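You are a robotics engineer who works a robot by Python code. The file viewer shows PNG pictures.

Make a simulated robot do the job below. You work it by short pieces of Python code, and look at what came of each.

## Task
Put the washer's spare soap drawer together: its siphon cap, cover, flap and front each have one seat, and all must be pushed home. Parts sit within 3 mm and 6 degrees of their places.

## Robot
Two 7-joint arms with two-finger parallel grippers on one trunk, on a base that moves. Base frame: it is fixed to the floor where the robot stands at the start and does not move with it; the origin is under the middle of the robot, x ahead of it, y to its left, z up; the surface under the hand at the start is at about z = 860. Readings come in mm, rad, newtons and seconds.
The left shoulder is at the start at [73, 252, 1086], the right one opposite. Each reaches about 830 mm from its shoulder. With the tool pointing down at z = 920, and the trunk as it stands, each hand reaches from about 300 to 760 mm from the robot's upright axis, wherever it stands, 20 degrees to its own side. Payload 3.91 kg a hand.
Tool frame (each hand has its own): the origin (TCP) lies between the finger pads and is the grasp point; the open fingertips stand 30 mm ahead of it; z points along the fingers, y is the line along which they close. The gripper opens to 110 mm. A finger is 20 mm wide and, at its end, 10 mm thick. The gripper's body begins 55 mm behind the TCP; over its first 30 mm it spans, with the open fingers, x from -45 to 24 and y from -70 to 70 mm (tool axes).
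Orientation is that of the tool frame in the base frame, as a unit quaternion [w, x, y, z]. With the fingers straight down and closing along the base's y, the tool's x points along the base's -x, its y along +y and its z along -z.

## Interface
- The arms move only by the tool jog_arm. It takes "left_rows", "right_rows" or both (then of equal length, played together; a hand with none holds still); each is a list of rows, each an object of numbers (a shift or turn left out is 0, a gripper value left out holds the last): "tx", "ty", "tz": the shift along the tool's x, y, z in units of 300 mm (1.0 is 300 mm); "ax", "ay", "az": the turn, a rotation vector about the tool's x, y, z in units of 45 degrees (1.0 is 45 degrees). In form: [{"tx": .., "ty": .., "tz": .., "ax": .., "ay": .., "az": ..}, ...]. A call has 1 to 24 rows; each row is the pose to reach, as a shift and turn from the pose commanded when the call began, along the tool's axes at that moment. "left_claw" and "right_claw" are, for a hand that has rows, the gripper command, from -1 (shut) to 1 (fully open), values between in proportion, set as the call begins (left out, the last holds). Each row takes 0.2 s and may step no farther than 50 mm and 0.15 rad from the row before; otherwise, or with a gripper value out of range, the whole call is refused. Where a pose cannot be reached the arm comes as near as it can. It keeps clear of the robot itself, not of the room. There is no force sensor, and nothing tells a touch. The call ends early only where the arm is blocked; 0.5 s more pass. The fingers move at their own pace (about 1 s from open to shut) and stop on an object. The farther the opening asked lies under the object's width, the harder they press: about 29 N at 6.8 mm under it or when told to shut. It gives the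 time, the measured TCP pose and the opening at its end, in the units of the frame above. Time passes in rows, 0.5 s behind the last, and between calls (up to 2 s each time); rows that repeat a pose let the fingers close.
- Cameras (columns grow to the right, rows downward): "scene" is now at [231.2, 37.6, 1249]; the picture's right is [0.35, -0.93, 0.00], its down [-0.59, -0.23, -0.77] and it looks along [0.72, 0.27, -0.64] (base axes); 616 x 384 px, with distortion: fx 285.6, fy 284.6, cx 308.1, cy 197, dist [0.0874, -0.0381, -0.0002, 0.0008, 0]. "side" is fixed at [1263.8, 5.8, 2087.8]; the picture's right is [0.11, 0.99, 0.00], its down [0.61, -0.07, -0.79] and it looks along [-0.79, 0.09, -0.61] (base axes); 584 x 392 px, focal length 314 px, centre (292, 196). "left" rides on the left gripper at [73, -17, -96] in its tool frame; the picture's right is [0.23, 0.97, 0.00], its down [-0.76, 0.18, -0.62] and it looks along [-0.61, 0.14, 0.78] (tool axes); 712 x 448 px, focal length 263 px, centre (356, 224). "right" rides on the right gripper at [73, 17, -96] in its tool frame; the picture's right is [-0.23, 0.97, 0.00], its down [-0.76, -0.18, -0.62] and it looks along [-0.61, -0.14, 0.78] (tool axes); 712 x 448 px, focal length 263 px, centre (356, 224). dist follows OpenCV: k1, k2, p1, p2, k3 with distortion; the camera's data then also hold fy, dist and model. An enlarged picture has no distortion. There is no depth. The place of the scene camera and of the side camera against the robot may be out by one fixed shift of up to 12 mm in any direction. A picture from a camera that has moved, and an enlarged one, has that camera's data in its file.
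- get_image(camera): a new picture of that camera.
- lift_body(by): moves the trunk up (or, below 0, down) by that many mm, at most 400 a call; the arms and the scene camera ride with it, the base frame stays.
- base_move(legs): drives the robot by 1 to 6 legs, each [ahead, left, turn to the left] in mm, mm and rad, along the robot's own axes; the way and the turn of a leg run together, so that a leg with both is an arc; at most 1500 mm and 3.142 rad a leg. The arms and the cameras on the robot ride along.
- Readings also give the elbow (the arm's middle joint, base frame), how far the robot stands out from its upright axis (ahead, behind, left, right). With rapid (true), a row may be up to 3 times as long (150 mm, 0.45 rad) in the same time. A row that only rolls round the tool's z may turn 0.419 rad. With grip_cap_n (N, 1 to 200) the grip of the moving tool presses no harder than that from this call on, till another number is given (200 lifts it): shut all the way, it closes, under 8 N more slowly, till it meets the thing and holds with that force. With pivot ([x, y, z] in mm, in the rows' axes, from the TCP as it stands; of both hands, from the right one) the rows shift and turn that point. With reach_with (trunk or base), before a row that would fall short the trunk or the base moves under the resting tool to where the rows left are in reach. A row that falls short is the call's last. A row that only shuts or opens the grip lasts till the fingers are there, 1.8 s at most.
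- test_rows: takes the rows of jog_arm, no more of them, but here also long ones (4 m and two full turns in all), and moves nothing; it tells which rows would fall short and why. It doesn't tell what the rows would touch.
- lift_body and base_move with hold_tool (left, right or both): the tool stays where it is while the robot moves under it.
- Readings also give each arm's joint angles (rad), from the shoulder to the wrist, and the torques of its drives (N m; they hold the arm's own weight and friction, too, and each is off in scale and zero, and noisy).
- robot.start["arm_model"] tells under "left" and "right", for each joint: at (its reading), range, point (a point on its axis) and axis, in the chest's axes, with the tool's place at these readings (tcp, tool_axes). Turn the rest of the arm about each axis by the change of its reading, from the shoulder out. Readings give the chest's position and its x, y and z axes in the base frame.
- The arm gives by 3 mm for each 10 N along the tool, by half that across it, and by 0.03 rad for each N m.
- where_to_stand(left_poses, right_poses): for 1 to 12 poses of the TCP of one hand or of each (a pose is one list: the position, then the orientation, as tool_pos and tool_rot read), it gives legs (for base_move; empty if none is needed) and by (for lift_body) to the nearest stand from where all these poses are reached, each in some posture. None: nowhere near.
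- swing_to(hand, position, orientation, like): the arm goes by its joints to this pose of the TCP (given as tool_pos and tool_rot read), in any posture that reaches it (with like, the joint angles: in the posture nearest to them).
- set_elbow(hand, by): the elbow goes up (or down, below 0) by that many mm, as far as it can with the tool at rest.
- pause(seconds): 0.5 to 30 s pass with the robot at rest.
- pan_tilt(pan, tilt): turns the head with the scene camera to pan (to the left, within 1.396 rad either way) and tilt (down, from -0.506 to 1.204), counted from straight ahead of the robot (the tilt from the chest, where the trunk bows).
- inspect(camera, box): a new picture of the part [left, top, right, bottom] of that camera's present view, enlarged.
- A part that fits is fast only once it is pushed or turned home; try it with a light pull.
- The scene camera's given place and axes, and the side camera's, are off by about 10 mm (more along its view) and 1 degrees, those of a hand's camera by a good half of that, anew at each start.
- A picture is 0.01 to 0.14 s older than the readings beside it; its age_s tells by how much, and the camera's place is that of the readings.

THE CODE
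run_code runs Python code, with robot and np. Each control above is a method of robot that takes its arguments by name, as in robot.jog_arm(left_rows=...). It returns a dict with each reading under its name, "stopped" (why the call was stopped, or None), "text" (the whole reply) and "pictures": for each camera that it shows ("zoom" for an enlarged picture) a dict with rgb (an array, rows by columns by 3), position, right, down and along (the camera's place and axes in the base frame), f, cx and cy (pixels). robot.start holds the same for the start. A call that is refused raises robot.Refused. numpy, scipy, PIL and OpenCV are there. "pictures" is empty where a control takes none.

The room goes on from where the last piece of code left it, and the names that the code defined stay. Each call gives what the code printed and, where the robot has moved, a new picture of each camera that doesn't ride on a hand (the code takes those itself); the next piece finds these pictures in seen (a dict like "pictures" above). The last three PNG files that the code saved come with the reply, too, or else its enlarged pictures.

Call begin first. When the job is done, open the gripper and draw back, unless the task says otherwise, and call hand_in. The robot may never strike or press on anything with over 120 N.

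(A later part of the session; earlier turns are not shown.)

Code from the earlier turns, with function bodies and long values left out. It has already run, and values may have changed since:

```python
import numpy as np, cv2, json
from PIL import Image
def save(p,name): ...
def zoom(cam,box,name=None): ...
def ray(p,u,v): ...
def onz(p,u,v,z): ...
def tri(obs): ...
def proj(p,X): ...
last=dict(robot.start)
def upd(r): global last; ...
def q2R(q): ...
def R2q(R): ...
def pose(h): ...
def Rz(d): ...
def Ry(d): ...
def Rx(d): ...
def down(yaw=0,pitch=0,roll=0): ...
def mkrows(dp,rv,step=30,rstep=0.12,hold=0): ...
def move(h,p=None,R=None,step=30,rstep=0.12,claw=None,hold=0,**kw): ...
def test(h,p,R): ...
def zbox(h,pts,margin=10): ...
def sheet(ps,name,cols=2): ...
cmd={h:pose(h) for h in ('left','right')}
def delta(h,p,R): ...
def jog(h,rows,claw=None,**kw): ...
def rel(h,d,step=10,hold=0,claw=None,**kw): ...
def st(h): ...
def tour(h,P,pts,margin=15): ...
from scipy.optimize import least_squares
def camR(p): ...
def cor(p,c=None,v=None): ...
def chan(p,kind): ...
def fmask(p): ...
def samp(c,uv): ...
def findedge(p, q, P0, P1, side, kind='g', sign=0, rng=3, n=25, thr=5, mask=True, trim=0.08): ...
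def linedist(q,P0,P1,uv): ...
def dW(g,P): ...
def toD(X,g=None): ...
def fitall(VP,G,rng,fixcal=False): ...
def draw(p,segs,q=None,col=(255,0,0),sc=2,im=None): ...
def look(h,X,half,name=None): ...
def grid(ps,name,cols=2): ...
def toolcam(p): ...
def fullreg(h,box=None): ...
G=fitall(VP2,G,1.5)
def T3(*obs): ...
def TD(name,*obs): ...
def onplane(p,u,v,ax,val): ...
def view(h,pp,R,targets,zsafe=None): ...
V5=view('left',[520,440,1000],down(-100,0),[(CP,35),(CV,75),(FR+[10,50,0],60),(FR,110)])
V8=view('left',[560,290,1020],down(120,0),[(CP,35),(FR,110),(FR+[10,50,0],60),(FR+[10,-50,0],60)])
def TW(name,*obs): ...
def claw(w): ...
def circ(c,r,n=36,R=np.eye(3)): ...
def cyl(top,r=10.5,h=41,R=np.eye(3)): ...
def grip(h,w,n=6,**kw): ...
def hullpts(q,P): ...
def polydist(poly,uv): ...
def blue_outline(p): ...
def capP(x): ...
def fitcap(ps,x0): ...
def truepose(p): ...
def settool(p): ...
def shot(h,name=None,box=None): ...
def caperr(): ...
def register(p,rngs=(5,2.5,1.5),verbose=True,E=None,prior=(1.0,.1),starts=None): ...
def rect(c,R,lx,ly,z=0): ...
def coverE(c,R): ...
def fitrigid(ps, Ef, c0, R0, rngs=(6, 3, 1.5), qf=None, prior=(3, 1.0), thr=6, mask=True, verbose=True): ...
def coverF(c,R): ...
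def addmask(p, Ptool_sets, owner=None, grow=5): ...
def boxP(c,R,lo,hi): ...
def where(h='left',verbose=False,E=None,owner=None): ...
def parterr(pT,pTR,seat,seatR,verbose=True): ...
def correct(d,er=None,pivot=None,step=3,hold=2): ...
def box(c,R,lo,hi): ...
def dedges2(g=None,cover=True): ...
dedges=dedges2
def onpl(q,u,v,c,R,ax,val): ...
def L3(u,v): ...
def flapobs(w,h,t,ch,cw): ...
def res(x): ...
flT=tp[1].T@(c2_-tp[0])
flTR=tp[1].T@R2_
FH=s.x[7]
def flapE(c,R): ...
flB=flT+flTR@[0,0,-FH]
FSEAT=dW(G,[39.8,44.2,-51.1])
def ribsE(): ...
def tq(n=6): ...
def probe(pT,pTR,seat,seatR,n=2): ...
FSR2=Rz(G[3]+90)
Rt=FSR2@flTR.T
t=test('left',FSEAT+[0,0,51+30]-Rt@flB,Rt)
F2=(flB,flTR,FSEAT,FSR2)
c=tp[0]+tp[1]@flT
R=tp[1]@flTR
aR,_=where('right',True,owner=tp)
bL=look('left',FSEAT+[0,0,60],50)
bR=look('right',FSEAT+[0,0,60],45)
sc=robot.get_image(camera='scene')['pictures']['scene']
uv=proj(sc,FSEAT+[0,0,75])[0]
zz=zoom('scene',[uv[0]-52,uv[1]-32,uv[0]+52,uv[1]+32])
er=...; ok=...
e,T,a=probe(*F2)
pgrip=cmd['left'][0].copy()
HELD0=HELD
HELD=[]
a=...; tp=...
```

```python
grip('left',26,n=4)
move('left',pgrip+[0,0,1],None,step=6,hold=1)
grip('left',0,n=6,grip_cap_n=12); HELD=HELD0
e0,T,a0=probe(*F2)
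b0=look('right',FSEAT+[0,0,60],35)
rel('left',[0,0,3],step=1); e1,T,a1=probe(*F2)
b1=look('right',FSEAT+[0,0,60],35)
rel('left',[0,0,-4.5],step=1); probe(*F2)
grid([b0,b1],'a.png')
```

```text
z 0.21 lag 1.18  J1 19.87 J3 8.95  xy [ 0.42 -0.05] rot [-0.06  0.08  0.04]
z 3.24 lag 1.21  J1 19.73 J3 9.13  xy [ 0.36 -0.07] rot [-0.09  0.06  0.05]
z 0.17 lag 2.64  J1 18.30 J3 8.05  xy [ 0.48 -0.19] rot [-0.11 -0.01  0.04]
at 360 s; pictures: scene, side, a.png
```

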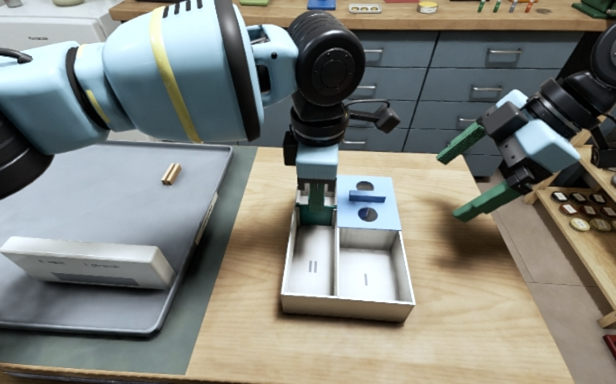

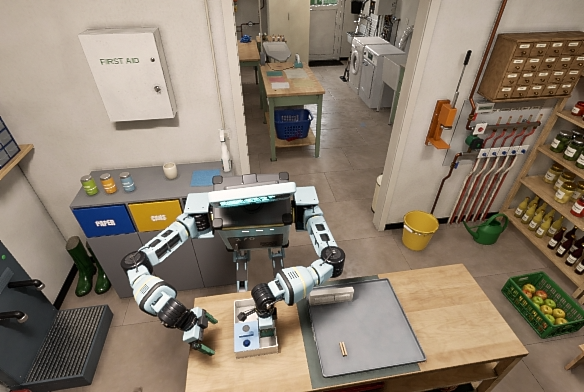

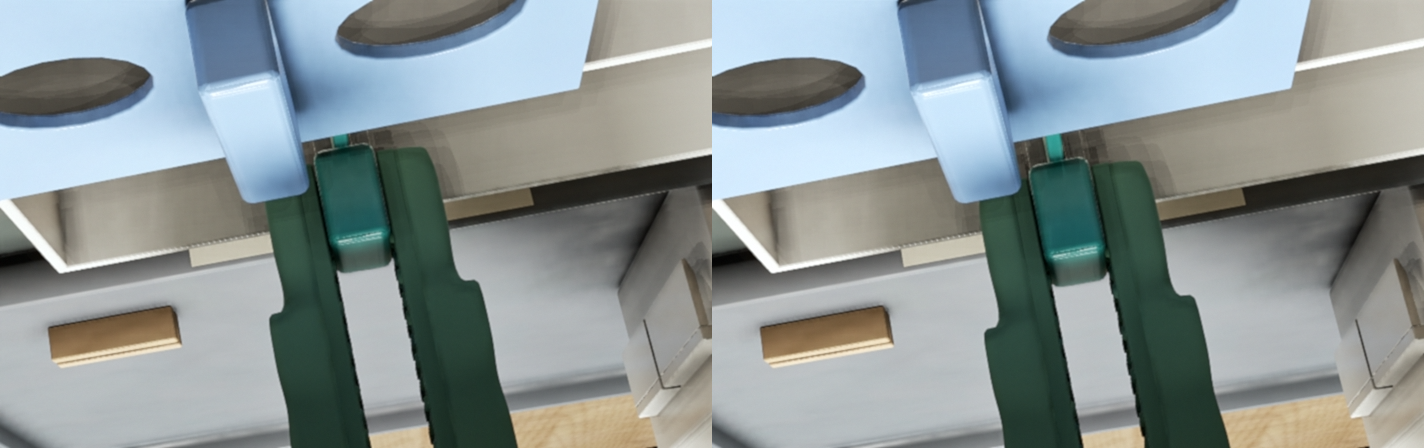

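```python
rel('left',[0,0,-4],step=1.5,hold=2); rel('left',[0,0,4],step=2); probe(*F2)
grip('left',28,n=4); HELD=[]
rel('left',[0,0,30],step=8); rel('left',[0,0,60],step=20,claw=1)
move('left',[540,120,1040],down(95))
FRc=np.array([495,262,915.])
W1=view('left',[505,170,1005],down(100,-5),[(FRc+[10,-60,0],45),(FRc,100)])
W2=view('left',[540,260,1020],down(125,0),[(FRc+[10,-60,0],45),(FRc+[10,15,0],45),(FRc+[10,65,0],45),(FRc,110)])
move('left',[500,260,1030],down(40))
W3=view('left',[480,260,1030],down(3,0),[(FRc,120)])
W4=view('left',[510,350,1010],down(-88,0),[(FRc+[10,65,0],45),(FRc,110)])
grid([W1[1],W1[2],W4[1],W4[2]],'a.png'); grid(W2[1:],'b.png'); save(W3[1],'c.png')
```

```text
z 0.15 lag 2.61  J1 17.80 J3 7.90  xy [ 0.53 -0.36] rot [-0.14 -0.05  0.04]
left [ 505.2  172.  1005.7] ypr [99.99 -4.96 -0.03] | meas-cmd [0.2 2.  0.7] [-0.03 -0.03 -0.01] w 110.0 q [ 2.16  0.85 -1.4   2.1   1.73 -1.83  3.01] t 368.6
left [ 541.1  259.  1019.6] ypr [124.97  -0.26   0.  ] | meas-cmd [ 1.1 -1.  -0.4] [ 0.21  0.15 -0.03] w 110.0 q [ 2.79  0.99 -2.16  1.95  1.93 -1.48  3.01] t 370.2
left [ 480.6  262.  1031.8] ypr [ 2.98 -0.11 -0.12] | meas-cmd [0.6 2.  1.8] [-0.11 -0.12 -0.02] w 110.0 q [ 2.58  1.18 -1.78  2.17  1.87 -1.68  1.03] t 374.9
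left [ 510.3  350.4 1010. ] ypr [-88.06  -0.08  -0.08] | meas-cmd [0.3 0.4 0. ] [-0.08  0.08 -0.06] w 110.0 q [ 2.42  1.32 -1.7   1.98  1.74 -1.72 -0.86] t 378.4
at 378 s; pictures: scene, side, a.png, b.png, c.png
```

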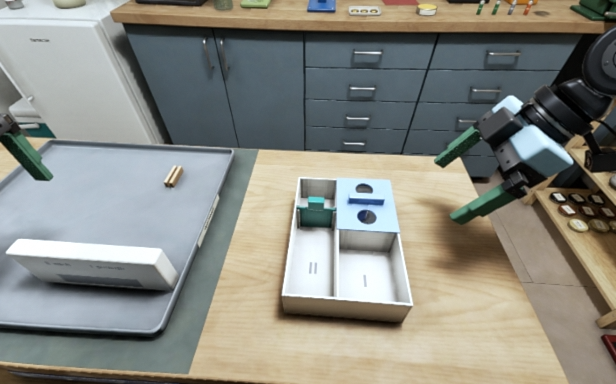

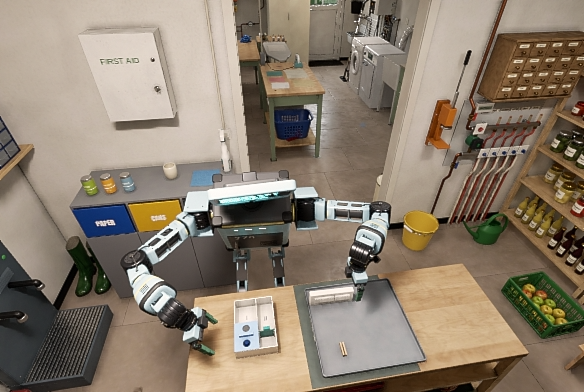

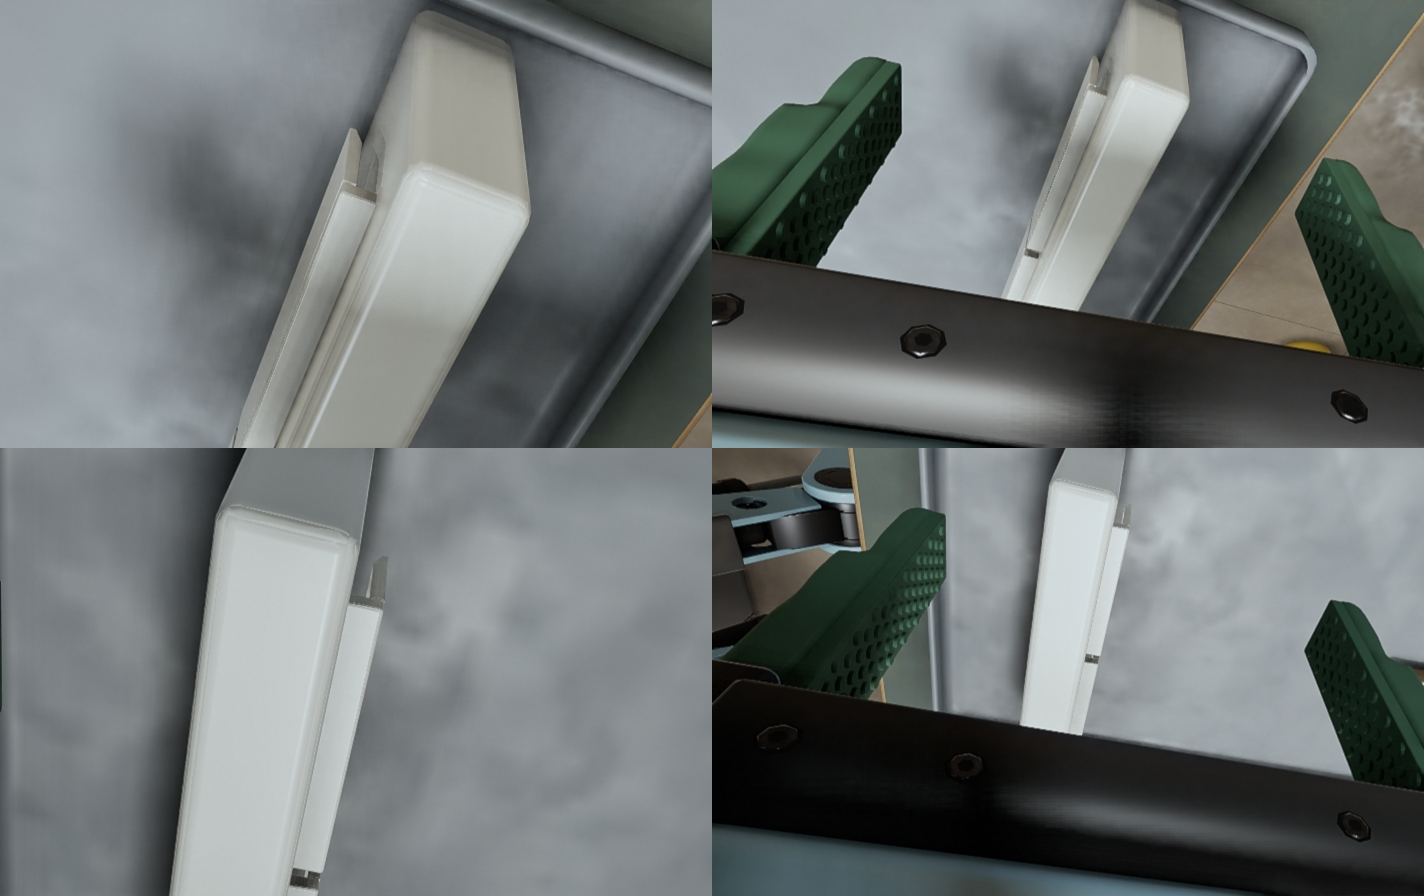

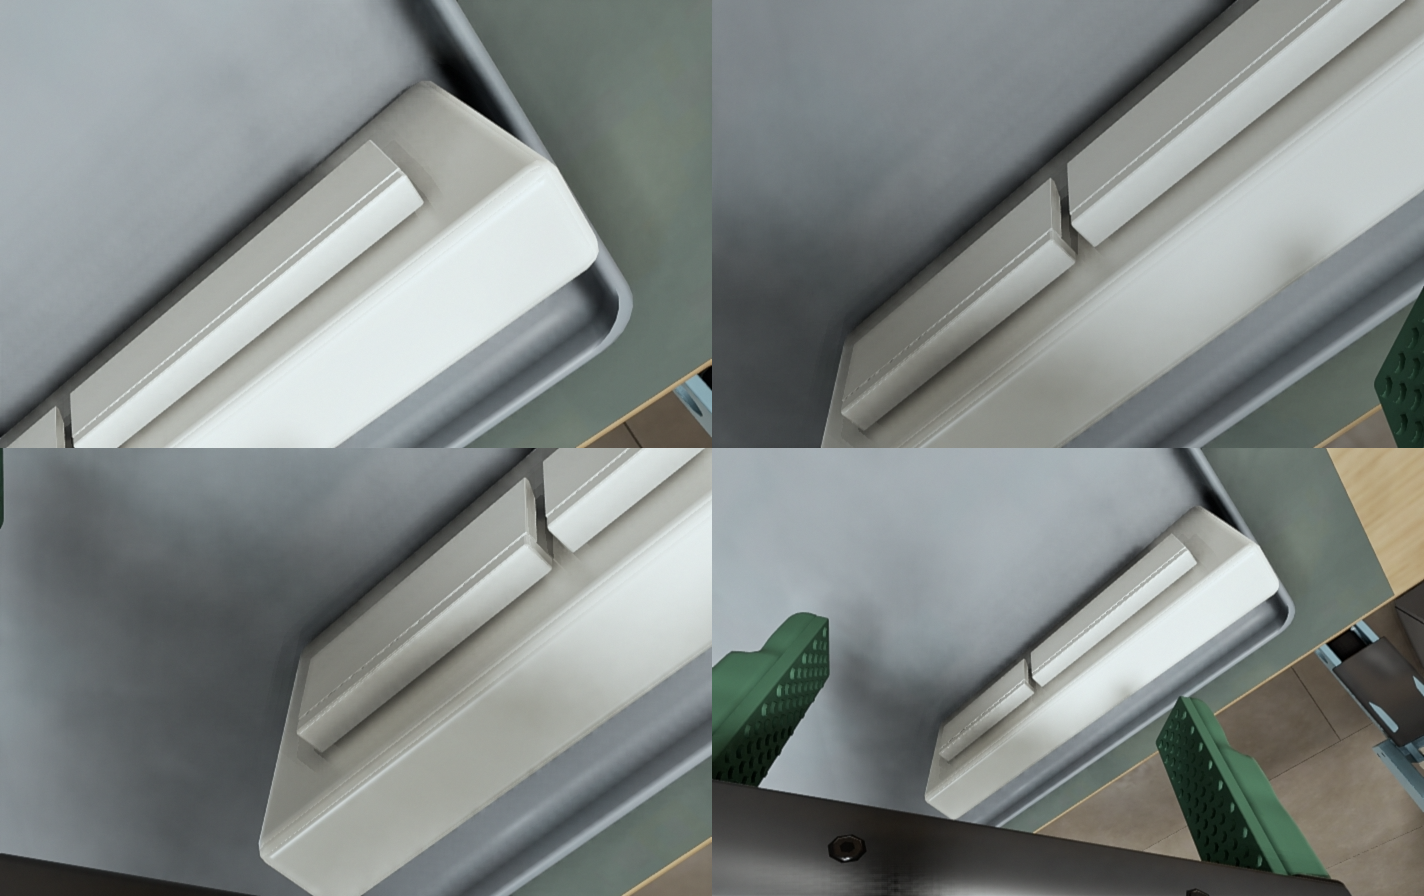

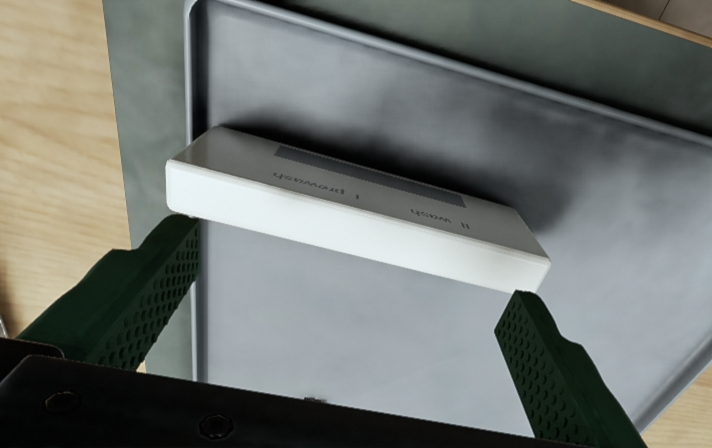

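```python
FO=[(W2[1],0,dict(t1=(405,177),r1=(424,203),b1=(372,140),b2=(70,394))),
(W2[2],0,dict(b2=(355,163),t2=(360,222),r2=(384,247),b3=(338,178),t3=(340,237),r3=(364,261),t4=(129,412),r4=(150,431),b4=(140,345))),
(W1[1],1,dict(t1=(341,192),r1=(376,202),b1=(350,128))),
(W4[1],2,dict(t4=(383,162),r4=(350,155),b4=(388,109),t3=(321,430),r3=(294,425),t2=(318,442))),
(V5[1],3,dict(t4=(114,300),r4=(72,297),b4=(123,196))),
(V8[3],4,dict(b2=(423,78),t2=(437,122),r2=(458,142),b3=(410,92),t3=(423,135),r3=(443,155),t4=(247,295),r4=(266,312),b4=(246,243))),
(V8[4],4,dict(t1=(421,129),r1=(437,150),b1=(380,110)))]
# frame: origin on the back face, middle of the gap, at the hook's top
def hp(k,g):
    d,hb,y1,gp,y4=g
    y={'1':y1,'2':-gp/2,'3':gp/2,'4':y4}[k[1]]
    return np.array({'t':[d,y,0],'r':[0,y,0],'b':[d,y,-hb]}[k[0]])
def res(x):
    c=x[:3];R=Rz(x[3]);g=x[4:9];V=x[9:].reshape(-1,3); out=[V.ravel()/.8]
    for p,i,o in FO:
        q=cor(p,None,np.r_[V[i],0,0,0])
        for k,uv in o.items(): out.append((proj(q,c+R@hp(k,g))[0]-uv)/1.2)
    return np.concatenate(out)
s=least_squares(res,np.r_[497,275,925,3,7,25,-80,5,55,np.zeros(15)],loss='soft_l1'); x=s.x; print(x[:9]); print(x[9:].reshape(-1,3)); print(np.abs(s.fun[15:]).max(),np.median(abs(s.fun[15:])))
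FRo=x[:3].copy(); FRR=Rz(x[3]); HG=x[4:9].copy(); VV=x[9:].reshape(-1,3)
for grp,v in zip([W2,W1,W4,V5,V8],VV):
    for p in grp: p['v']=np.r_[v,0,0,0]
print('hook profile',[onpl(cor(V5[1]),*uv,FRo,FRR,1,HG[4]) for uv in [(72,283),(100,283),(114,283),(108,208),(119,196)]])
print('hook profile',[onpl(cor(W4[1]),*uv,FRo,FRR,1,HG[4]) for uv in [(351,148),(369,150),(384,154),(376,114)]])
print('panel corners',[onpl(cor(W2[1]),*uv,FRo,FRR,0,0) for uv in [(424,81),(548,160)]],[onpl(cor(W2[3]),*uv,FRo,FRR,0,0) for uv in [(260,398),(302,205)]])
PAN=[-22,-105,-60,0,85,20]
def frontE(c,R,pan=None):
    pan=PAN if pan is None else pan
    d,hb,y1,gp,y4=HG
    return box(c,R,pan[:3],pan[3:])+box(c,R,[0,y1,-3],[d,-gp/2,0])+box(c,R,[0,gp/2,-3],[d,y4,0])+box(c,R,[d-3,y1,-hb],[d,-gp/2,-3])+box(c,R,[d-3,gp/2,-hb],[d,y4,-3])
grid([draw(p,frontE(FRo,FRR),sc=1) for p in (W1[1],W2[4],W3[1],W4[1])],'a.png')
```

```text
[501.24 277.7  922.88   1.29   6.85  26.04 -86.26   4.69  65.68]
[[ 0.45  1.02  0.65]
 [-1.1  -0.46 -0.14]
 [-0.03 -0.96 -0.21]
 [ 0.27  0.17 -0.14]
 [ 0.03  0.23 -0.03]]
2.7425299047604788 0.6602296552305494
hook profile [array([-0.18, 65.68, -3.48]), array([ 4.34, 65.68, -3.66]), array([ 6.6 , 65.68, -3.75]), array([  4.26,  65.68, -22.73]), array([  5.93,  65.68, -26.06])]
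hook profile [array([ 0.42, 65.68, -3.19]), array([ 3.81, 65.68, -4.25]), array([ 6.72, 65.68, -4.07]), array([  4.36,  65.68, -22.77])]
panel corners [array([   0.  , -103.16,  -51.25]), array([   0.  , -103.87,   18.06])] [array([ 0.  , 80.43, 17.3 ]), array([  0.  ,  80.69, -51.4 ])]
at 378 s; pictures: a.png
```

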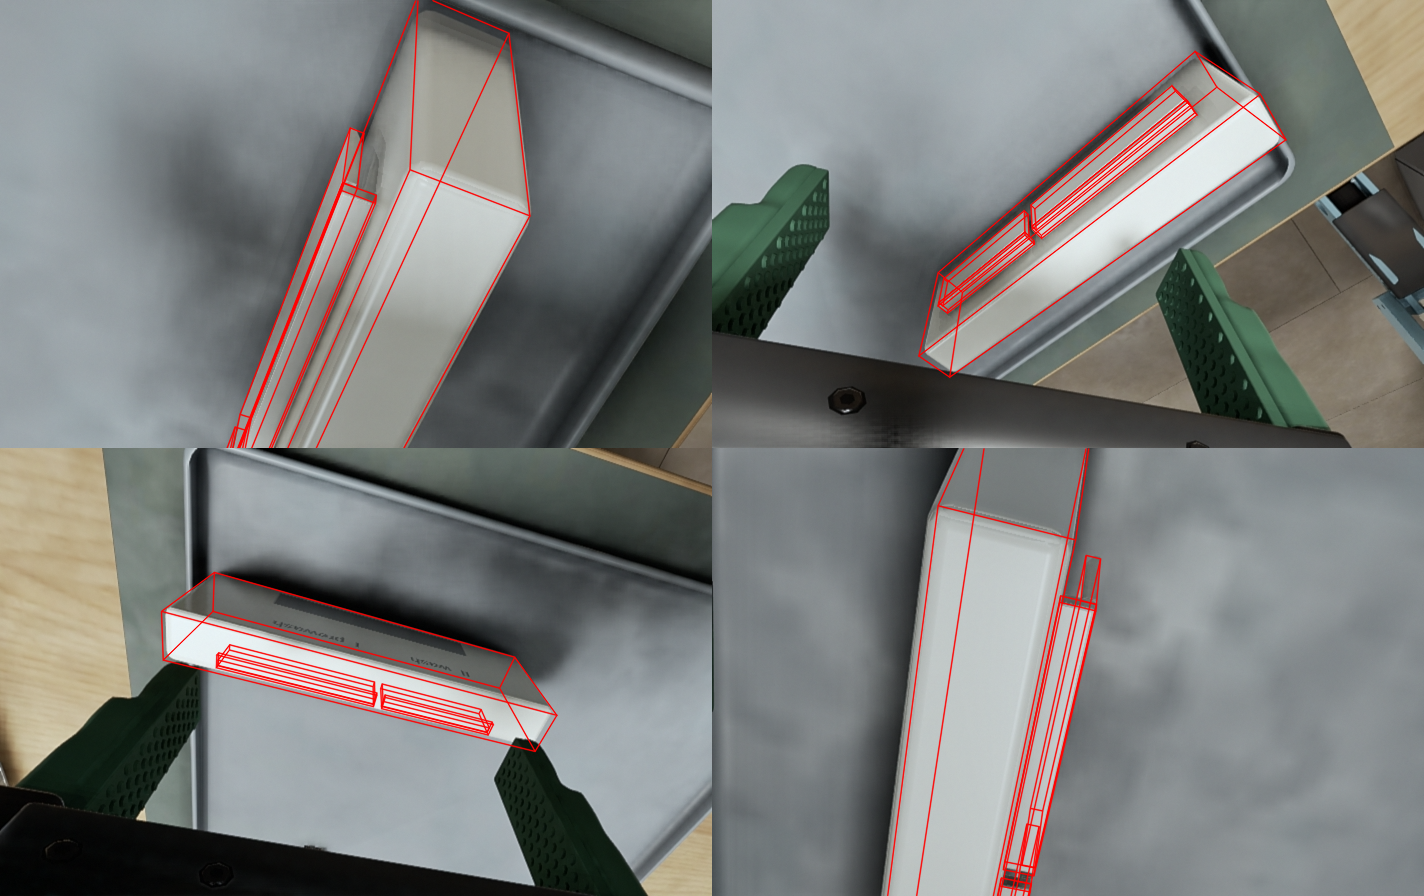

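```python
PAN=[-23.2,-104,-57.5,0,83.4,19.7]
PSEAT=dW(G,[-109.9,10.44,4.0]); PSR=Rz(G[3]); 
gF=np.array([-11.6,-10.3,32.0])   # TCP in the front's frame
print(PSEAT,PSEAT+PSR@gF,FRo+FRR@gF)
move('left',[510,250,1040],down(0))
move('left',[500,200,1040],down(91.3)); st('left')
Pg=PSEAT+PSR@gF
print(test('left',Pg+[0,0,85],down(92.6)))
print(test('right',[480,-255,975],down(90,-30)))
```

```text
[473.06 -56.52 920.22] [461.94 -67.34 952.22] [489.87 267.14 954.88]
left [ 500.3  199.8 1038.9] ypr [91.3   0.08  0.08] | meas-cmd [ 0.3 -0.2 -1.1] [-0.08  0.08 -0.  ] w 110.0 q [ 2.58  0.97 -1.81  2.1   1.91 -1.59  2.69] t 384.7
every row is in reach
every row is in reach
at 385 s; pictures: scene, side
```

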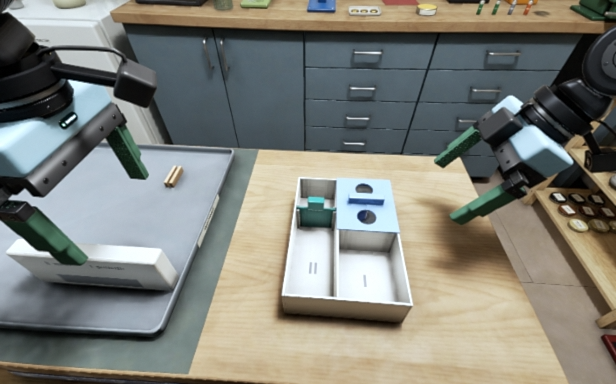

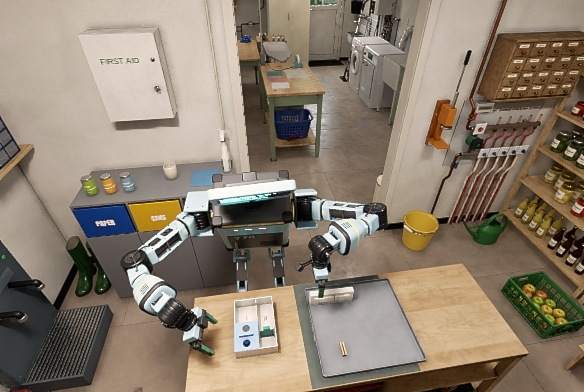

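```python
move('right',[500,-255,985],down(90,-30),hold=1); st('right')
move('left',Pg+[0,0,85],down(92.6),hold=2,claw=claw(45)); st('left'); print(last['left_elbow'])
print(test('left',Pg+[0,0,-12],down(92.6)))
move('left',Pg+[0,0,35],down(92.6),hold=2,step=12); st('left')
a,tp=where('left',True); print('true-cmd',tp[0]-cmd['left'][0]); aR,_=where('right',True)
fl=shot('left'); fl['v']=a['v']; fr=shot('right'); fr['v']=aR['v']
grid([draw(a,dedges(),sc=1),draw(aR,dedges(),sc=1),draw(fl,frontE(PSEAT+[0,0,35],PSR),sc=1),draw(fr,frontE(PSEAT+[0,0,35],PSR),sc=1)],'a.png')
```

```text
right [ 500.6 -256.1  983.1] ypr [ 89.86 -29.82   0.2 ] | meas-cmd [ 0.6 -1.1 -1.9] [-0.18  0.18 -0.04] w 109.6 q [ 2.    1.14 -1.38  2.14  1.9  -1.25 -0.59] t 386.4
left [ 462.2  -67.2 1036.6] ypr [92.75  0.   -0.16] | meas-cmd [ 0.26  0.14 -0.62] [ 0.   -0.16  0.15] w 53.4 q [ 2.87  0.1  -2.03  1.87  2.32 -1.11  3.01] t 389.3
[390.3, 208.9, 1344.5]
every row is in reach
left [461.6 -67.4 986.6] ypr [92.59 -0.08 -0.08] | meas-cmd [-0.34 -0.06 -0.62] [ 0.08 -0.08 -0.01] w 44.7 q [ 2.86  0.03 -2.15  1.91  2.3  -0.95  3.01] t 391.0
reg [ 1.76  1.55  0.27 -0.02  0.    0.05] [0, 31, 14, 27, 0, 31, 31, 31, 20, 40, 0, 0, 18, 0] med 0.24 score 147
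true-cmd [2.11 2.7  0.85]
reg [ 1.06  2.37  0.73 -0.06  0.05  0.  ] [0, 26, 33, 7, 40, 25, 37, 8, 40, 40, 0, 4, 13, 0] med 0.23 score 148
at 391 s; pictures: scene, side, a.png
```

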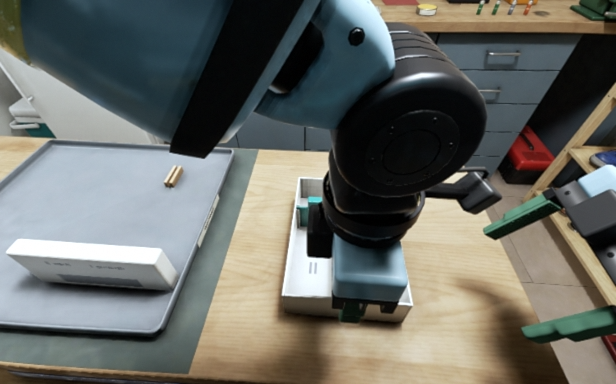

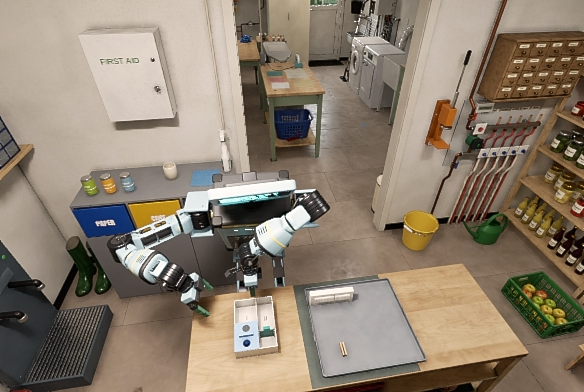

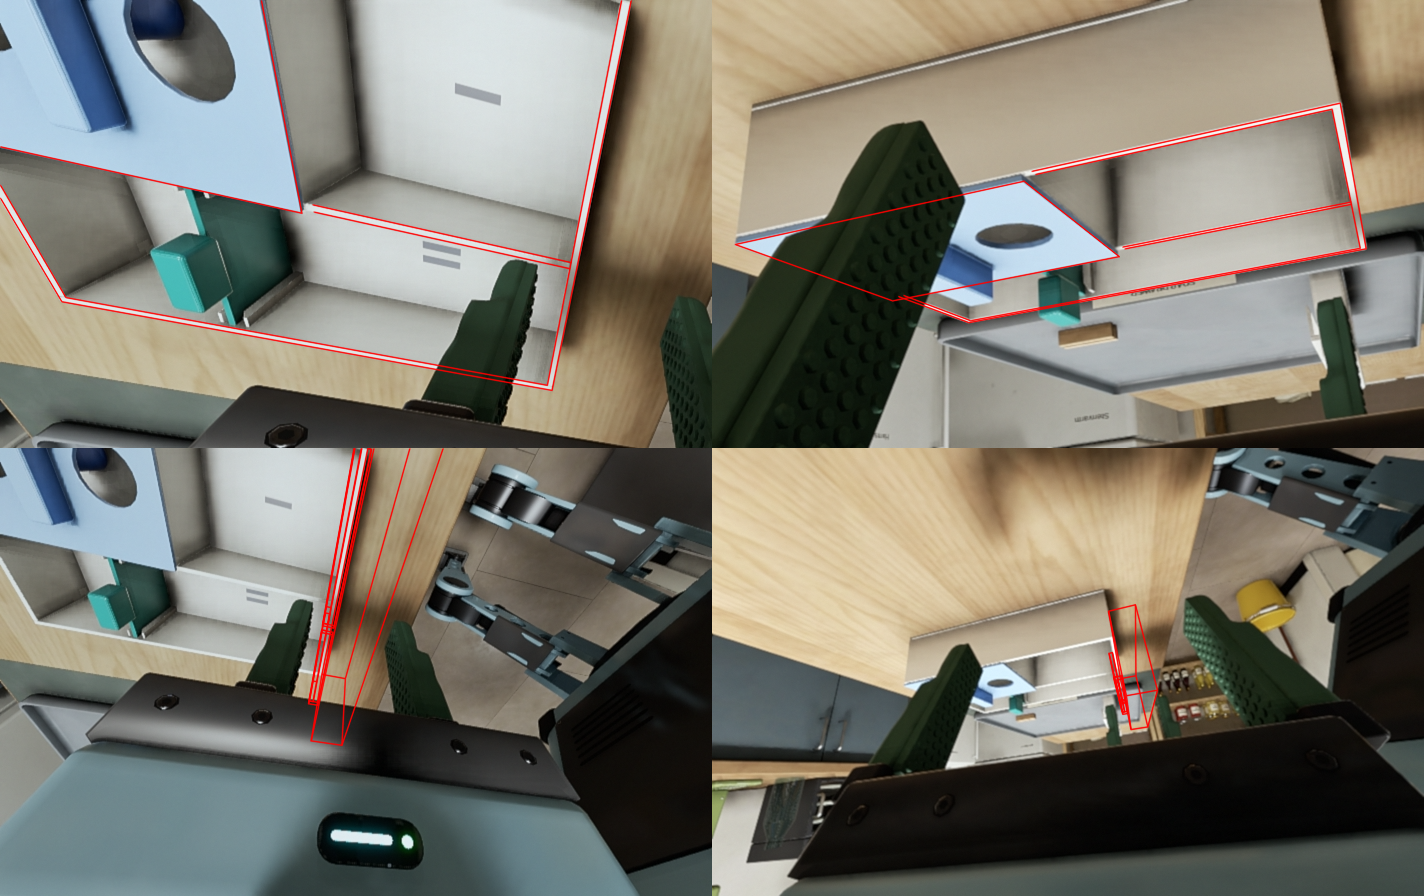

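```python
move('left',Pg+[0,0,90],down(92.6),step=20)
Pp=FRo+FRR@gF
move('left',[Pp[0],Pp[1],1040],down(91.3),claw=claw(48))
move('left',Pp+[0,0,35],down(91.3),step=12,hold=3); st('left')
n1=shot('left',None,[200,0,520,260]); print(n1['tp']-Pp)
Image.fromarray(draw(n1,frontE(FRo,FRR))).save('a.png')
```

```text
left [488.  266.6 989.2] ypr [91.13  0.16  0.  ] | meas-cmd [-1.87 -0.54 -0.68] [-0.16 -0.   -0.17] w 48.0 q [ 2.53  1.19 -1.9   2.17  1.77 -1.56  2.54] t 396.6
[ 0.44  0.4  34.73]
at 397 s; pictures: scene, side, a.png
```

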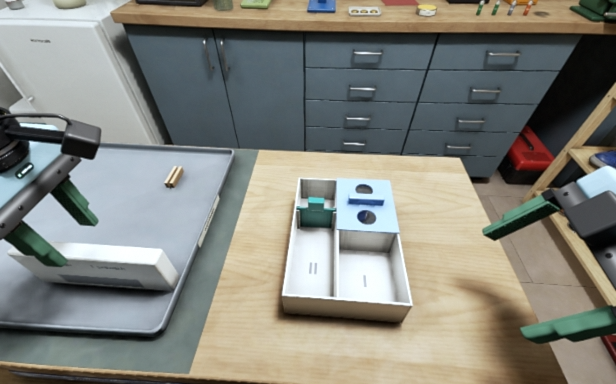

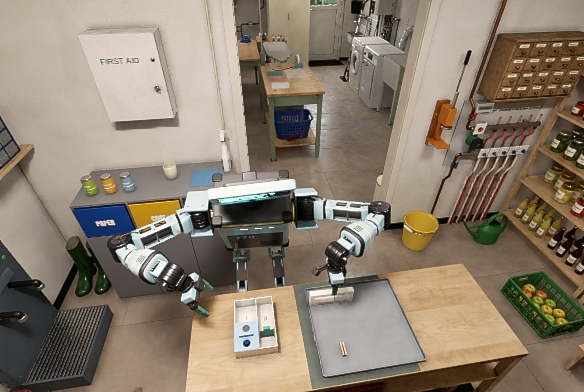

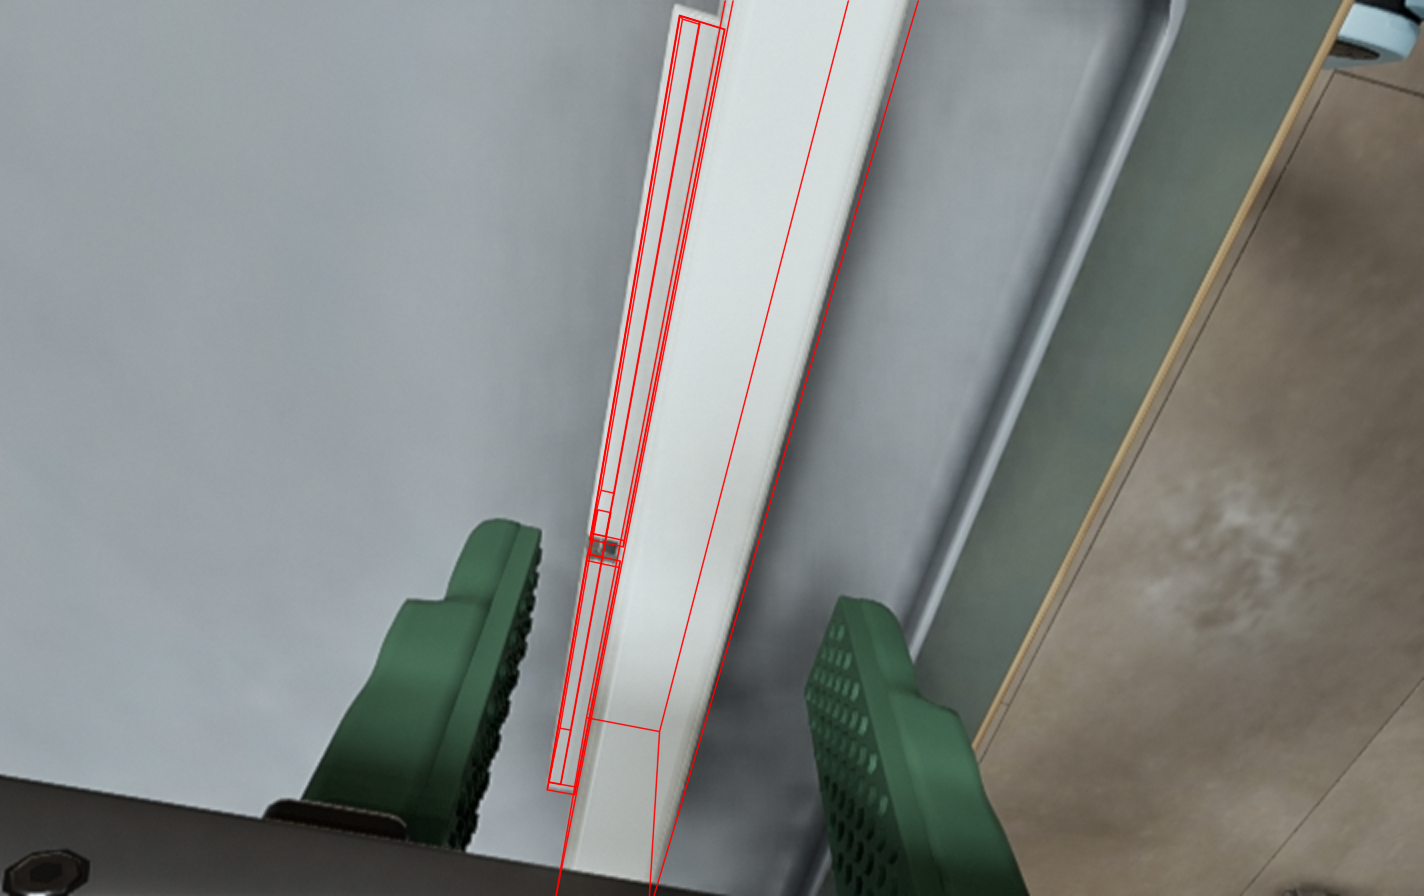

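```python
rel('left',[0.5,-4.4,-34.3],step=8,hold=2,claw=claw(35)); st('left')
n2=shot('left',None,[200,0,520,260]); print(n2['tp']-Pp)
Image.fromarray(draw(n2,frontE(FRo+[.8,-1,0],FRR))).save('a.png')
```

```text
left [490.5 262.1 955.7] ypr [91.13  0.16  0.  ] | meas-cmd [ 0.13 -0.64  0.12] [-0.16 -0.   -0.17] w 34.9 q [ 2.46  1.18 -1.92  2.18  1.7  -1.5   2.56] t 398.5
[ 0.73 -2.98  0.77]
at 399 s; pictures: scene, side, a.png
```

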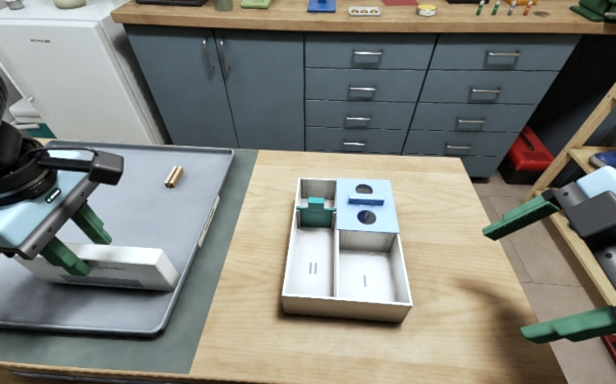

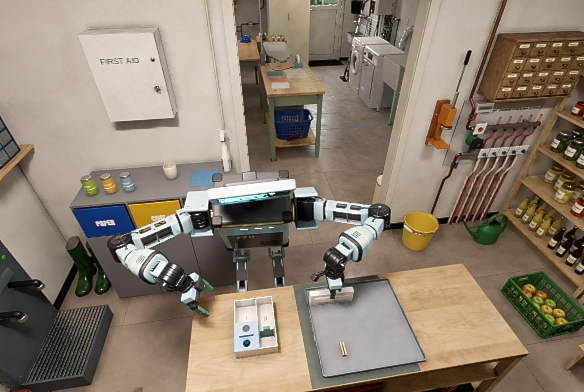

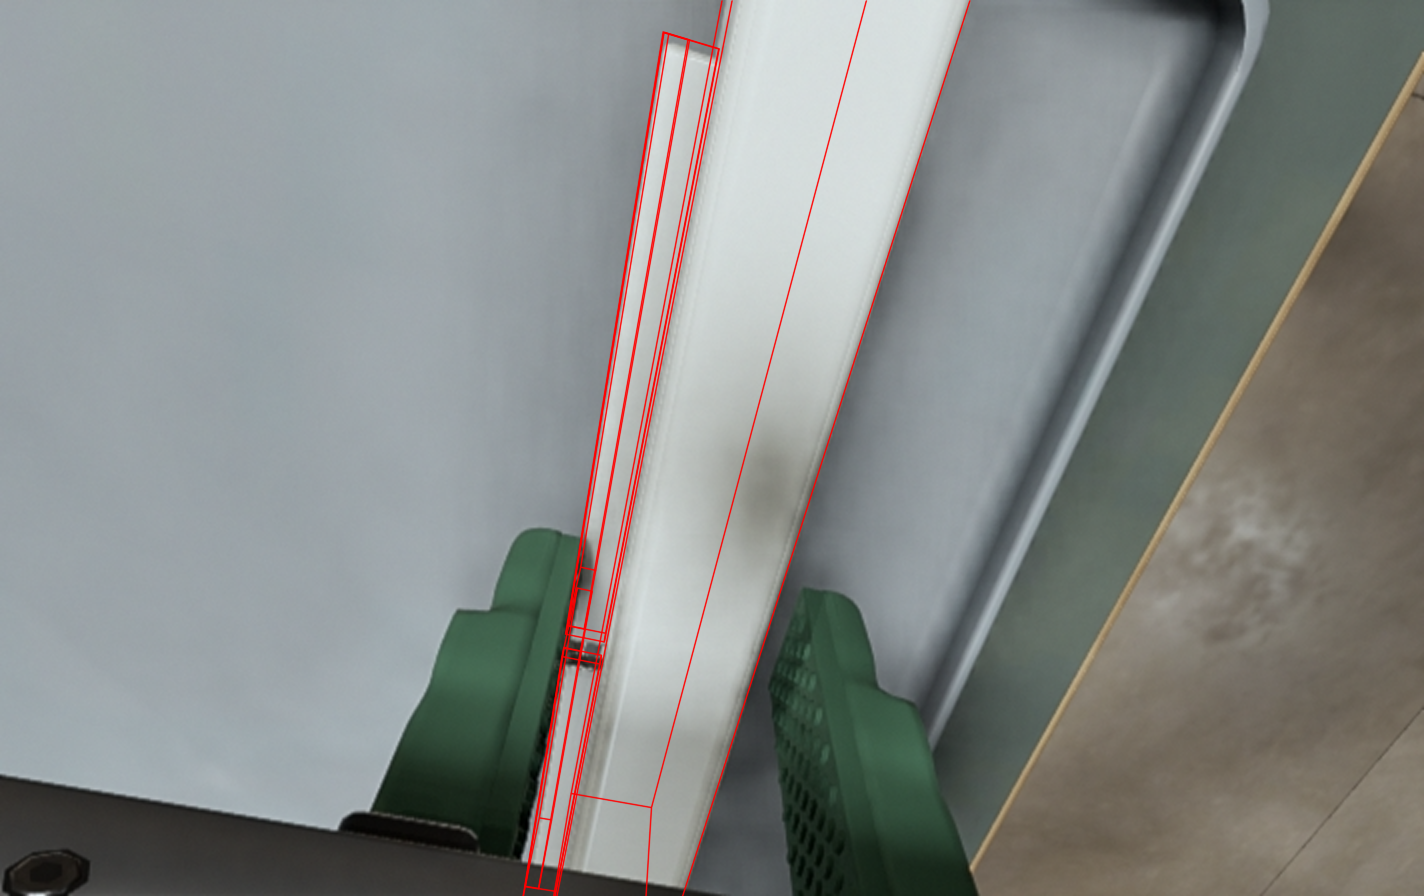

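```python
frT=n2['tR'].T@(FRo+[.7,0,.3]-n2['tp']); frTR=n2['tR'].T@FRR; print(frT)
T0=tq(2).mean(0)
grip('left',0,n=7,grip_cap_n=200); st('left')
n3=shot('left',None,[200,0,520,260])
rel('left',[0,0,12],step=3,hold=2); st('left'); print(T0,tq(2).mean(0))
n4=shot('left',None,[200,0,520,260])
rel('left',[0,0,90],step=12,hold=2); st('left')
n5=shot('left',None,[200,0,520,260])
grid([draw(p,frontE(frT,frTR),toolcam(p),sc=1) for p in (n3,n4,n5)]+[n5['rgb']],'a.png')
```

```text
[-13.37 -11.59  32.45]
left [490.4 262.2 955.8] ypr [91.13  0.16  0.  ] | meas-cmd [ 0.03 -0.54  0.22] [-0.16 -0.   -0.17] w 23.2 q [ 2.46  1.18 -1.92  2.18  1.7  -1.5   2.56] t 401.3
left [489.8 262.  968. ] ypr [91.13  0.16  0.  ] | meas-cmd [-0.57 -0.74  0.42] [-0.16 -0.   -0.17] w 23.2 q [ 2.48  1.18 -1.92  2.18  1.72 -1.51  2.56] t 402.7
[11.46 -3.14  8.37 -0.42 -0.08 -0.02 -0.01] [11.82 -3.31  8.71 -0.64 -0.1  -0.02 -0.04]
left [ 488.7  262.7 1057.6] ypr [91.13  0.08  0.08] | meas-cmd [-1.67 -0.04  0.02] [-0.08  0.08 -0.17] w 23.2 q [ 2.62  1.15 -1.81  2.1   1.9  -1.69  2.54] t 405.7
at 406 s; pictures: scene, side, a.png
```

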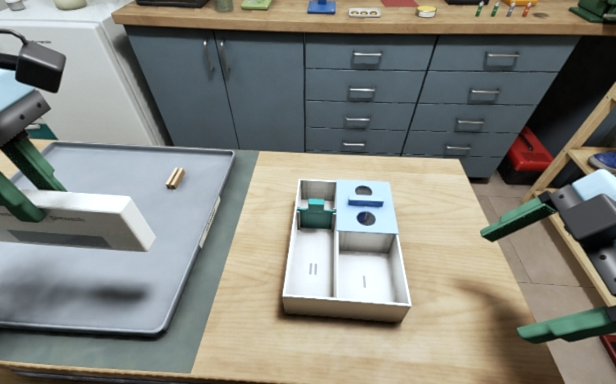

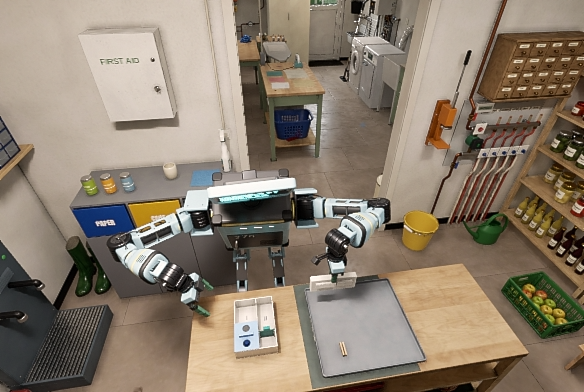

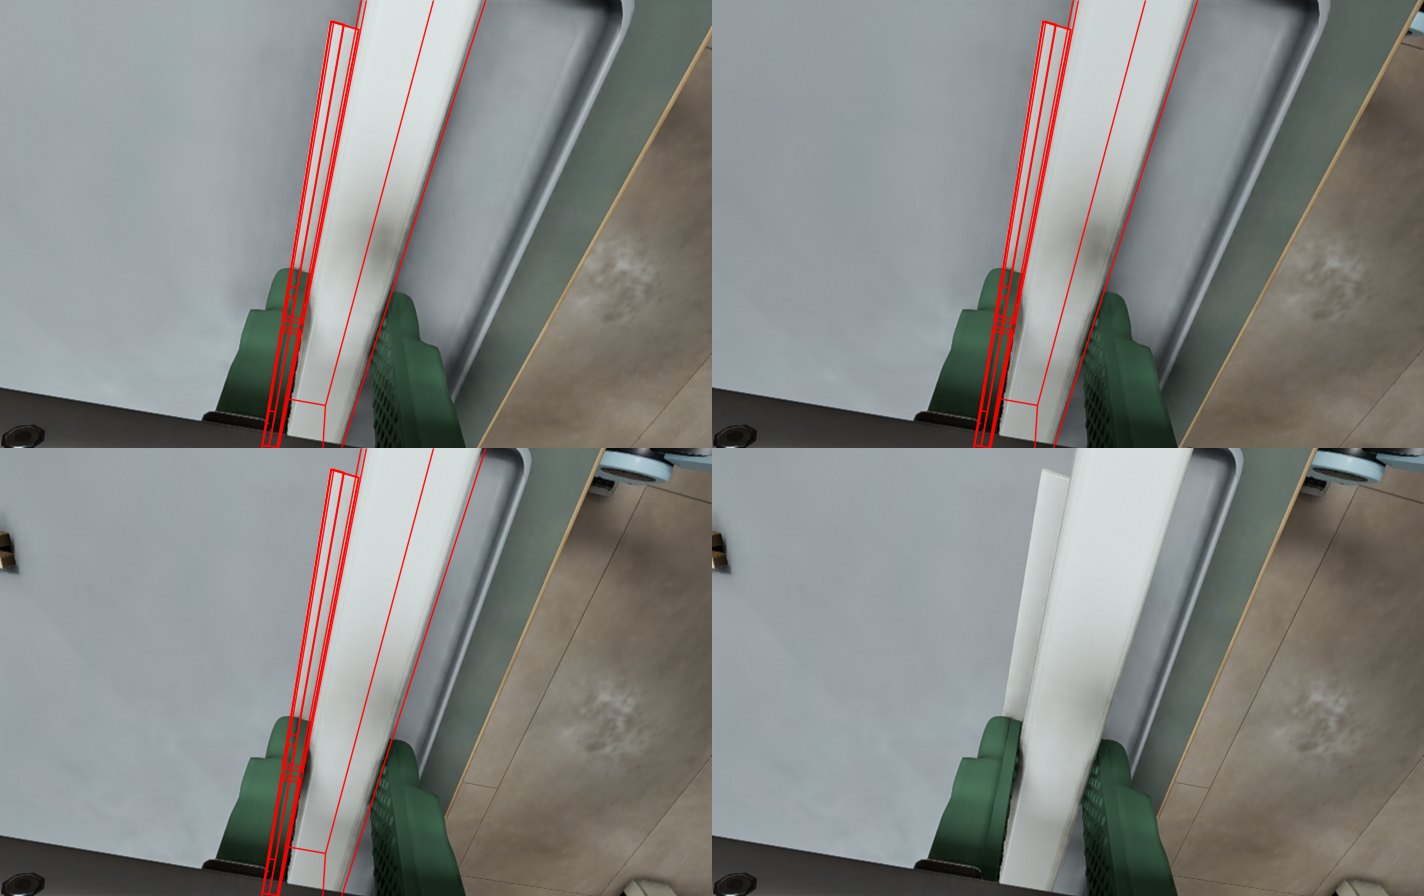

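```python
HELD=[boxP(frT,frTR,PAN[:3],PAN[3:]),boxP(frT,frTR,[0,-87,-26],[7,66,0])]
move('right',[560,-250,1065],down(90,-30),hold=1); st('right')
move('left',[560,150,1058],down(2.6),step=20,rstep=0.08)
move('left',[570,-40,1058],down(2.6),step=20)
move('left',[570,-40,1040],down(2.6),step=8,hold=2); st('left')
a,tp=where('left',True); aR,_=where('right',True,owner=tp)
c=tp[0]+tp[1]@frT; R=tp[1]@frTR
hz=[look('right',c+R@[7,y,-13],30) for y in (-86,0,65)]
for p in hz: p['v']=aR['v']
hL=shot('left',None,[330,0,450,75]); hL['v']=a['v']
grid([draw(a,dedges(),sc=1),draw(aR,dedges()+frontE(c,R),sc=1)],'a.png')
grid(hz+[hL],'b.png')
grid([draw(p,frontE(c,R),sc=1) for p in hz+[hL]],'c.png')
```

```text
right [ 559.3 -250.3 1064.3] ypr [ 89.77 -30.     0.23] | meas-cmd [-0.7 -0.3 -0.7] [-0.    0.2  -0.11] w 109.6 q [ 2.13  0.97 -1.33  1.86  2.01 -1.42 -0.64] t 407.1
left [ 568.8  -40.6 1040.8] ypr [2.52 0.23 0.12] | meas-cmd [-1.2 -0.6  0.8] [ 0.11  0.23 -0.08] w 23.1 q [ 2.37  0.23 -1.67  1.54  1.88 -1.55  1.34] t 415.0
reg [ 1.8   1.25 -0.68  0.06  0.07  0.05] [24, 26, 0, 2, 25, 14, 0, 1, 0, 2, 40, 23, 0, 34] med 0.22 score 124
reg [ 1.11  2.79  1.62  0.03  0.13 -0.05] [23, 36, 34, 40, 18, 36, 32, 40, 40, 40, 0, 40, 27, 40] med 0.32 score 234
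at 415 s; pictures: scene, side, a.png, b.png, c.png
```

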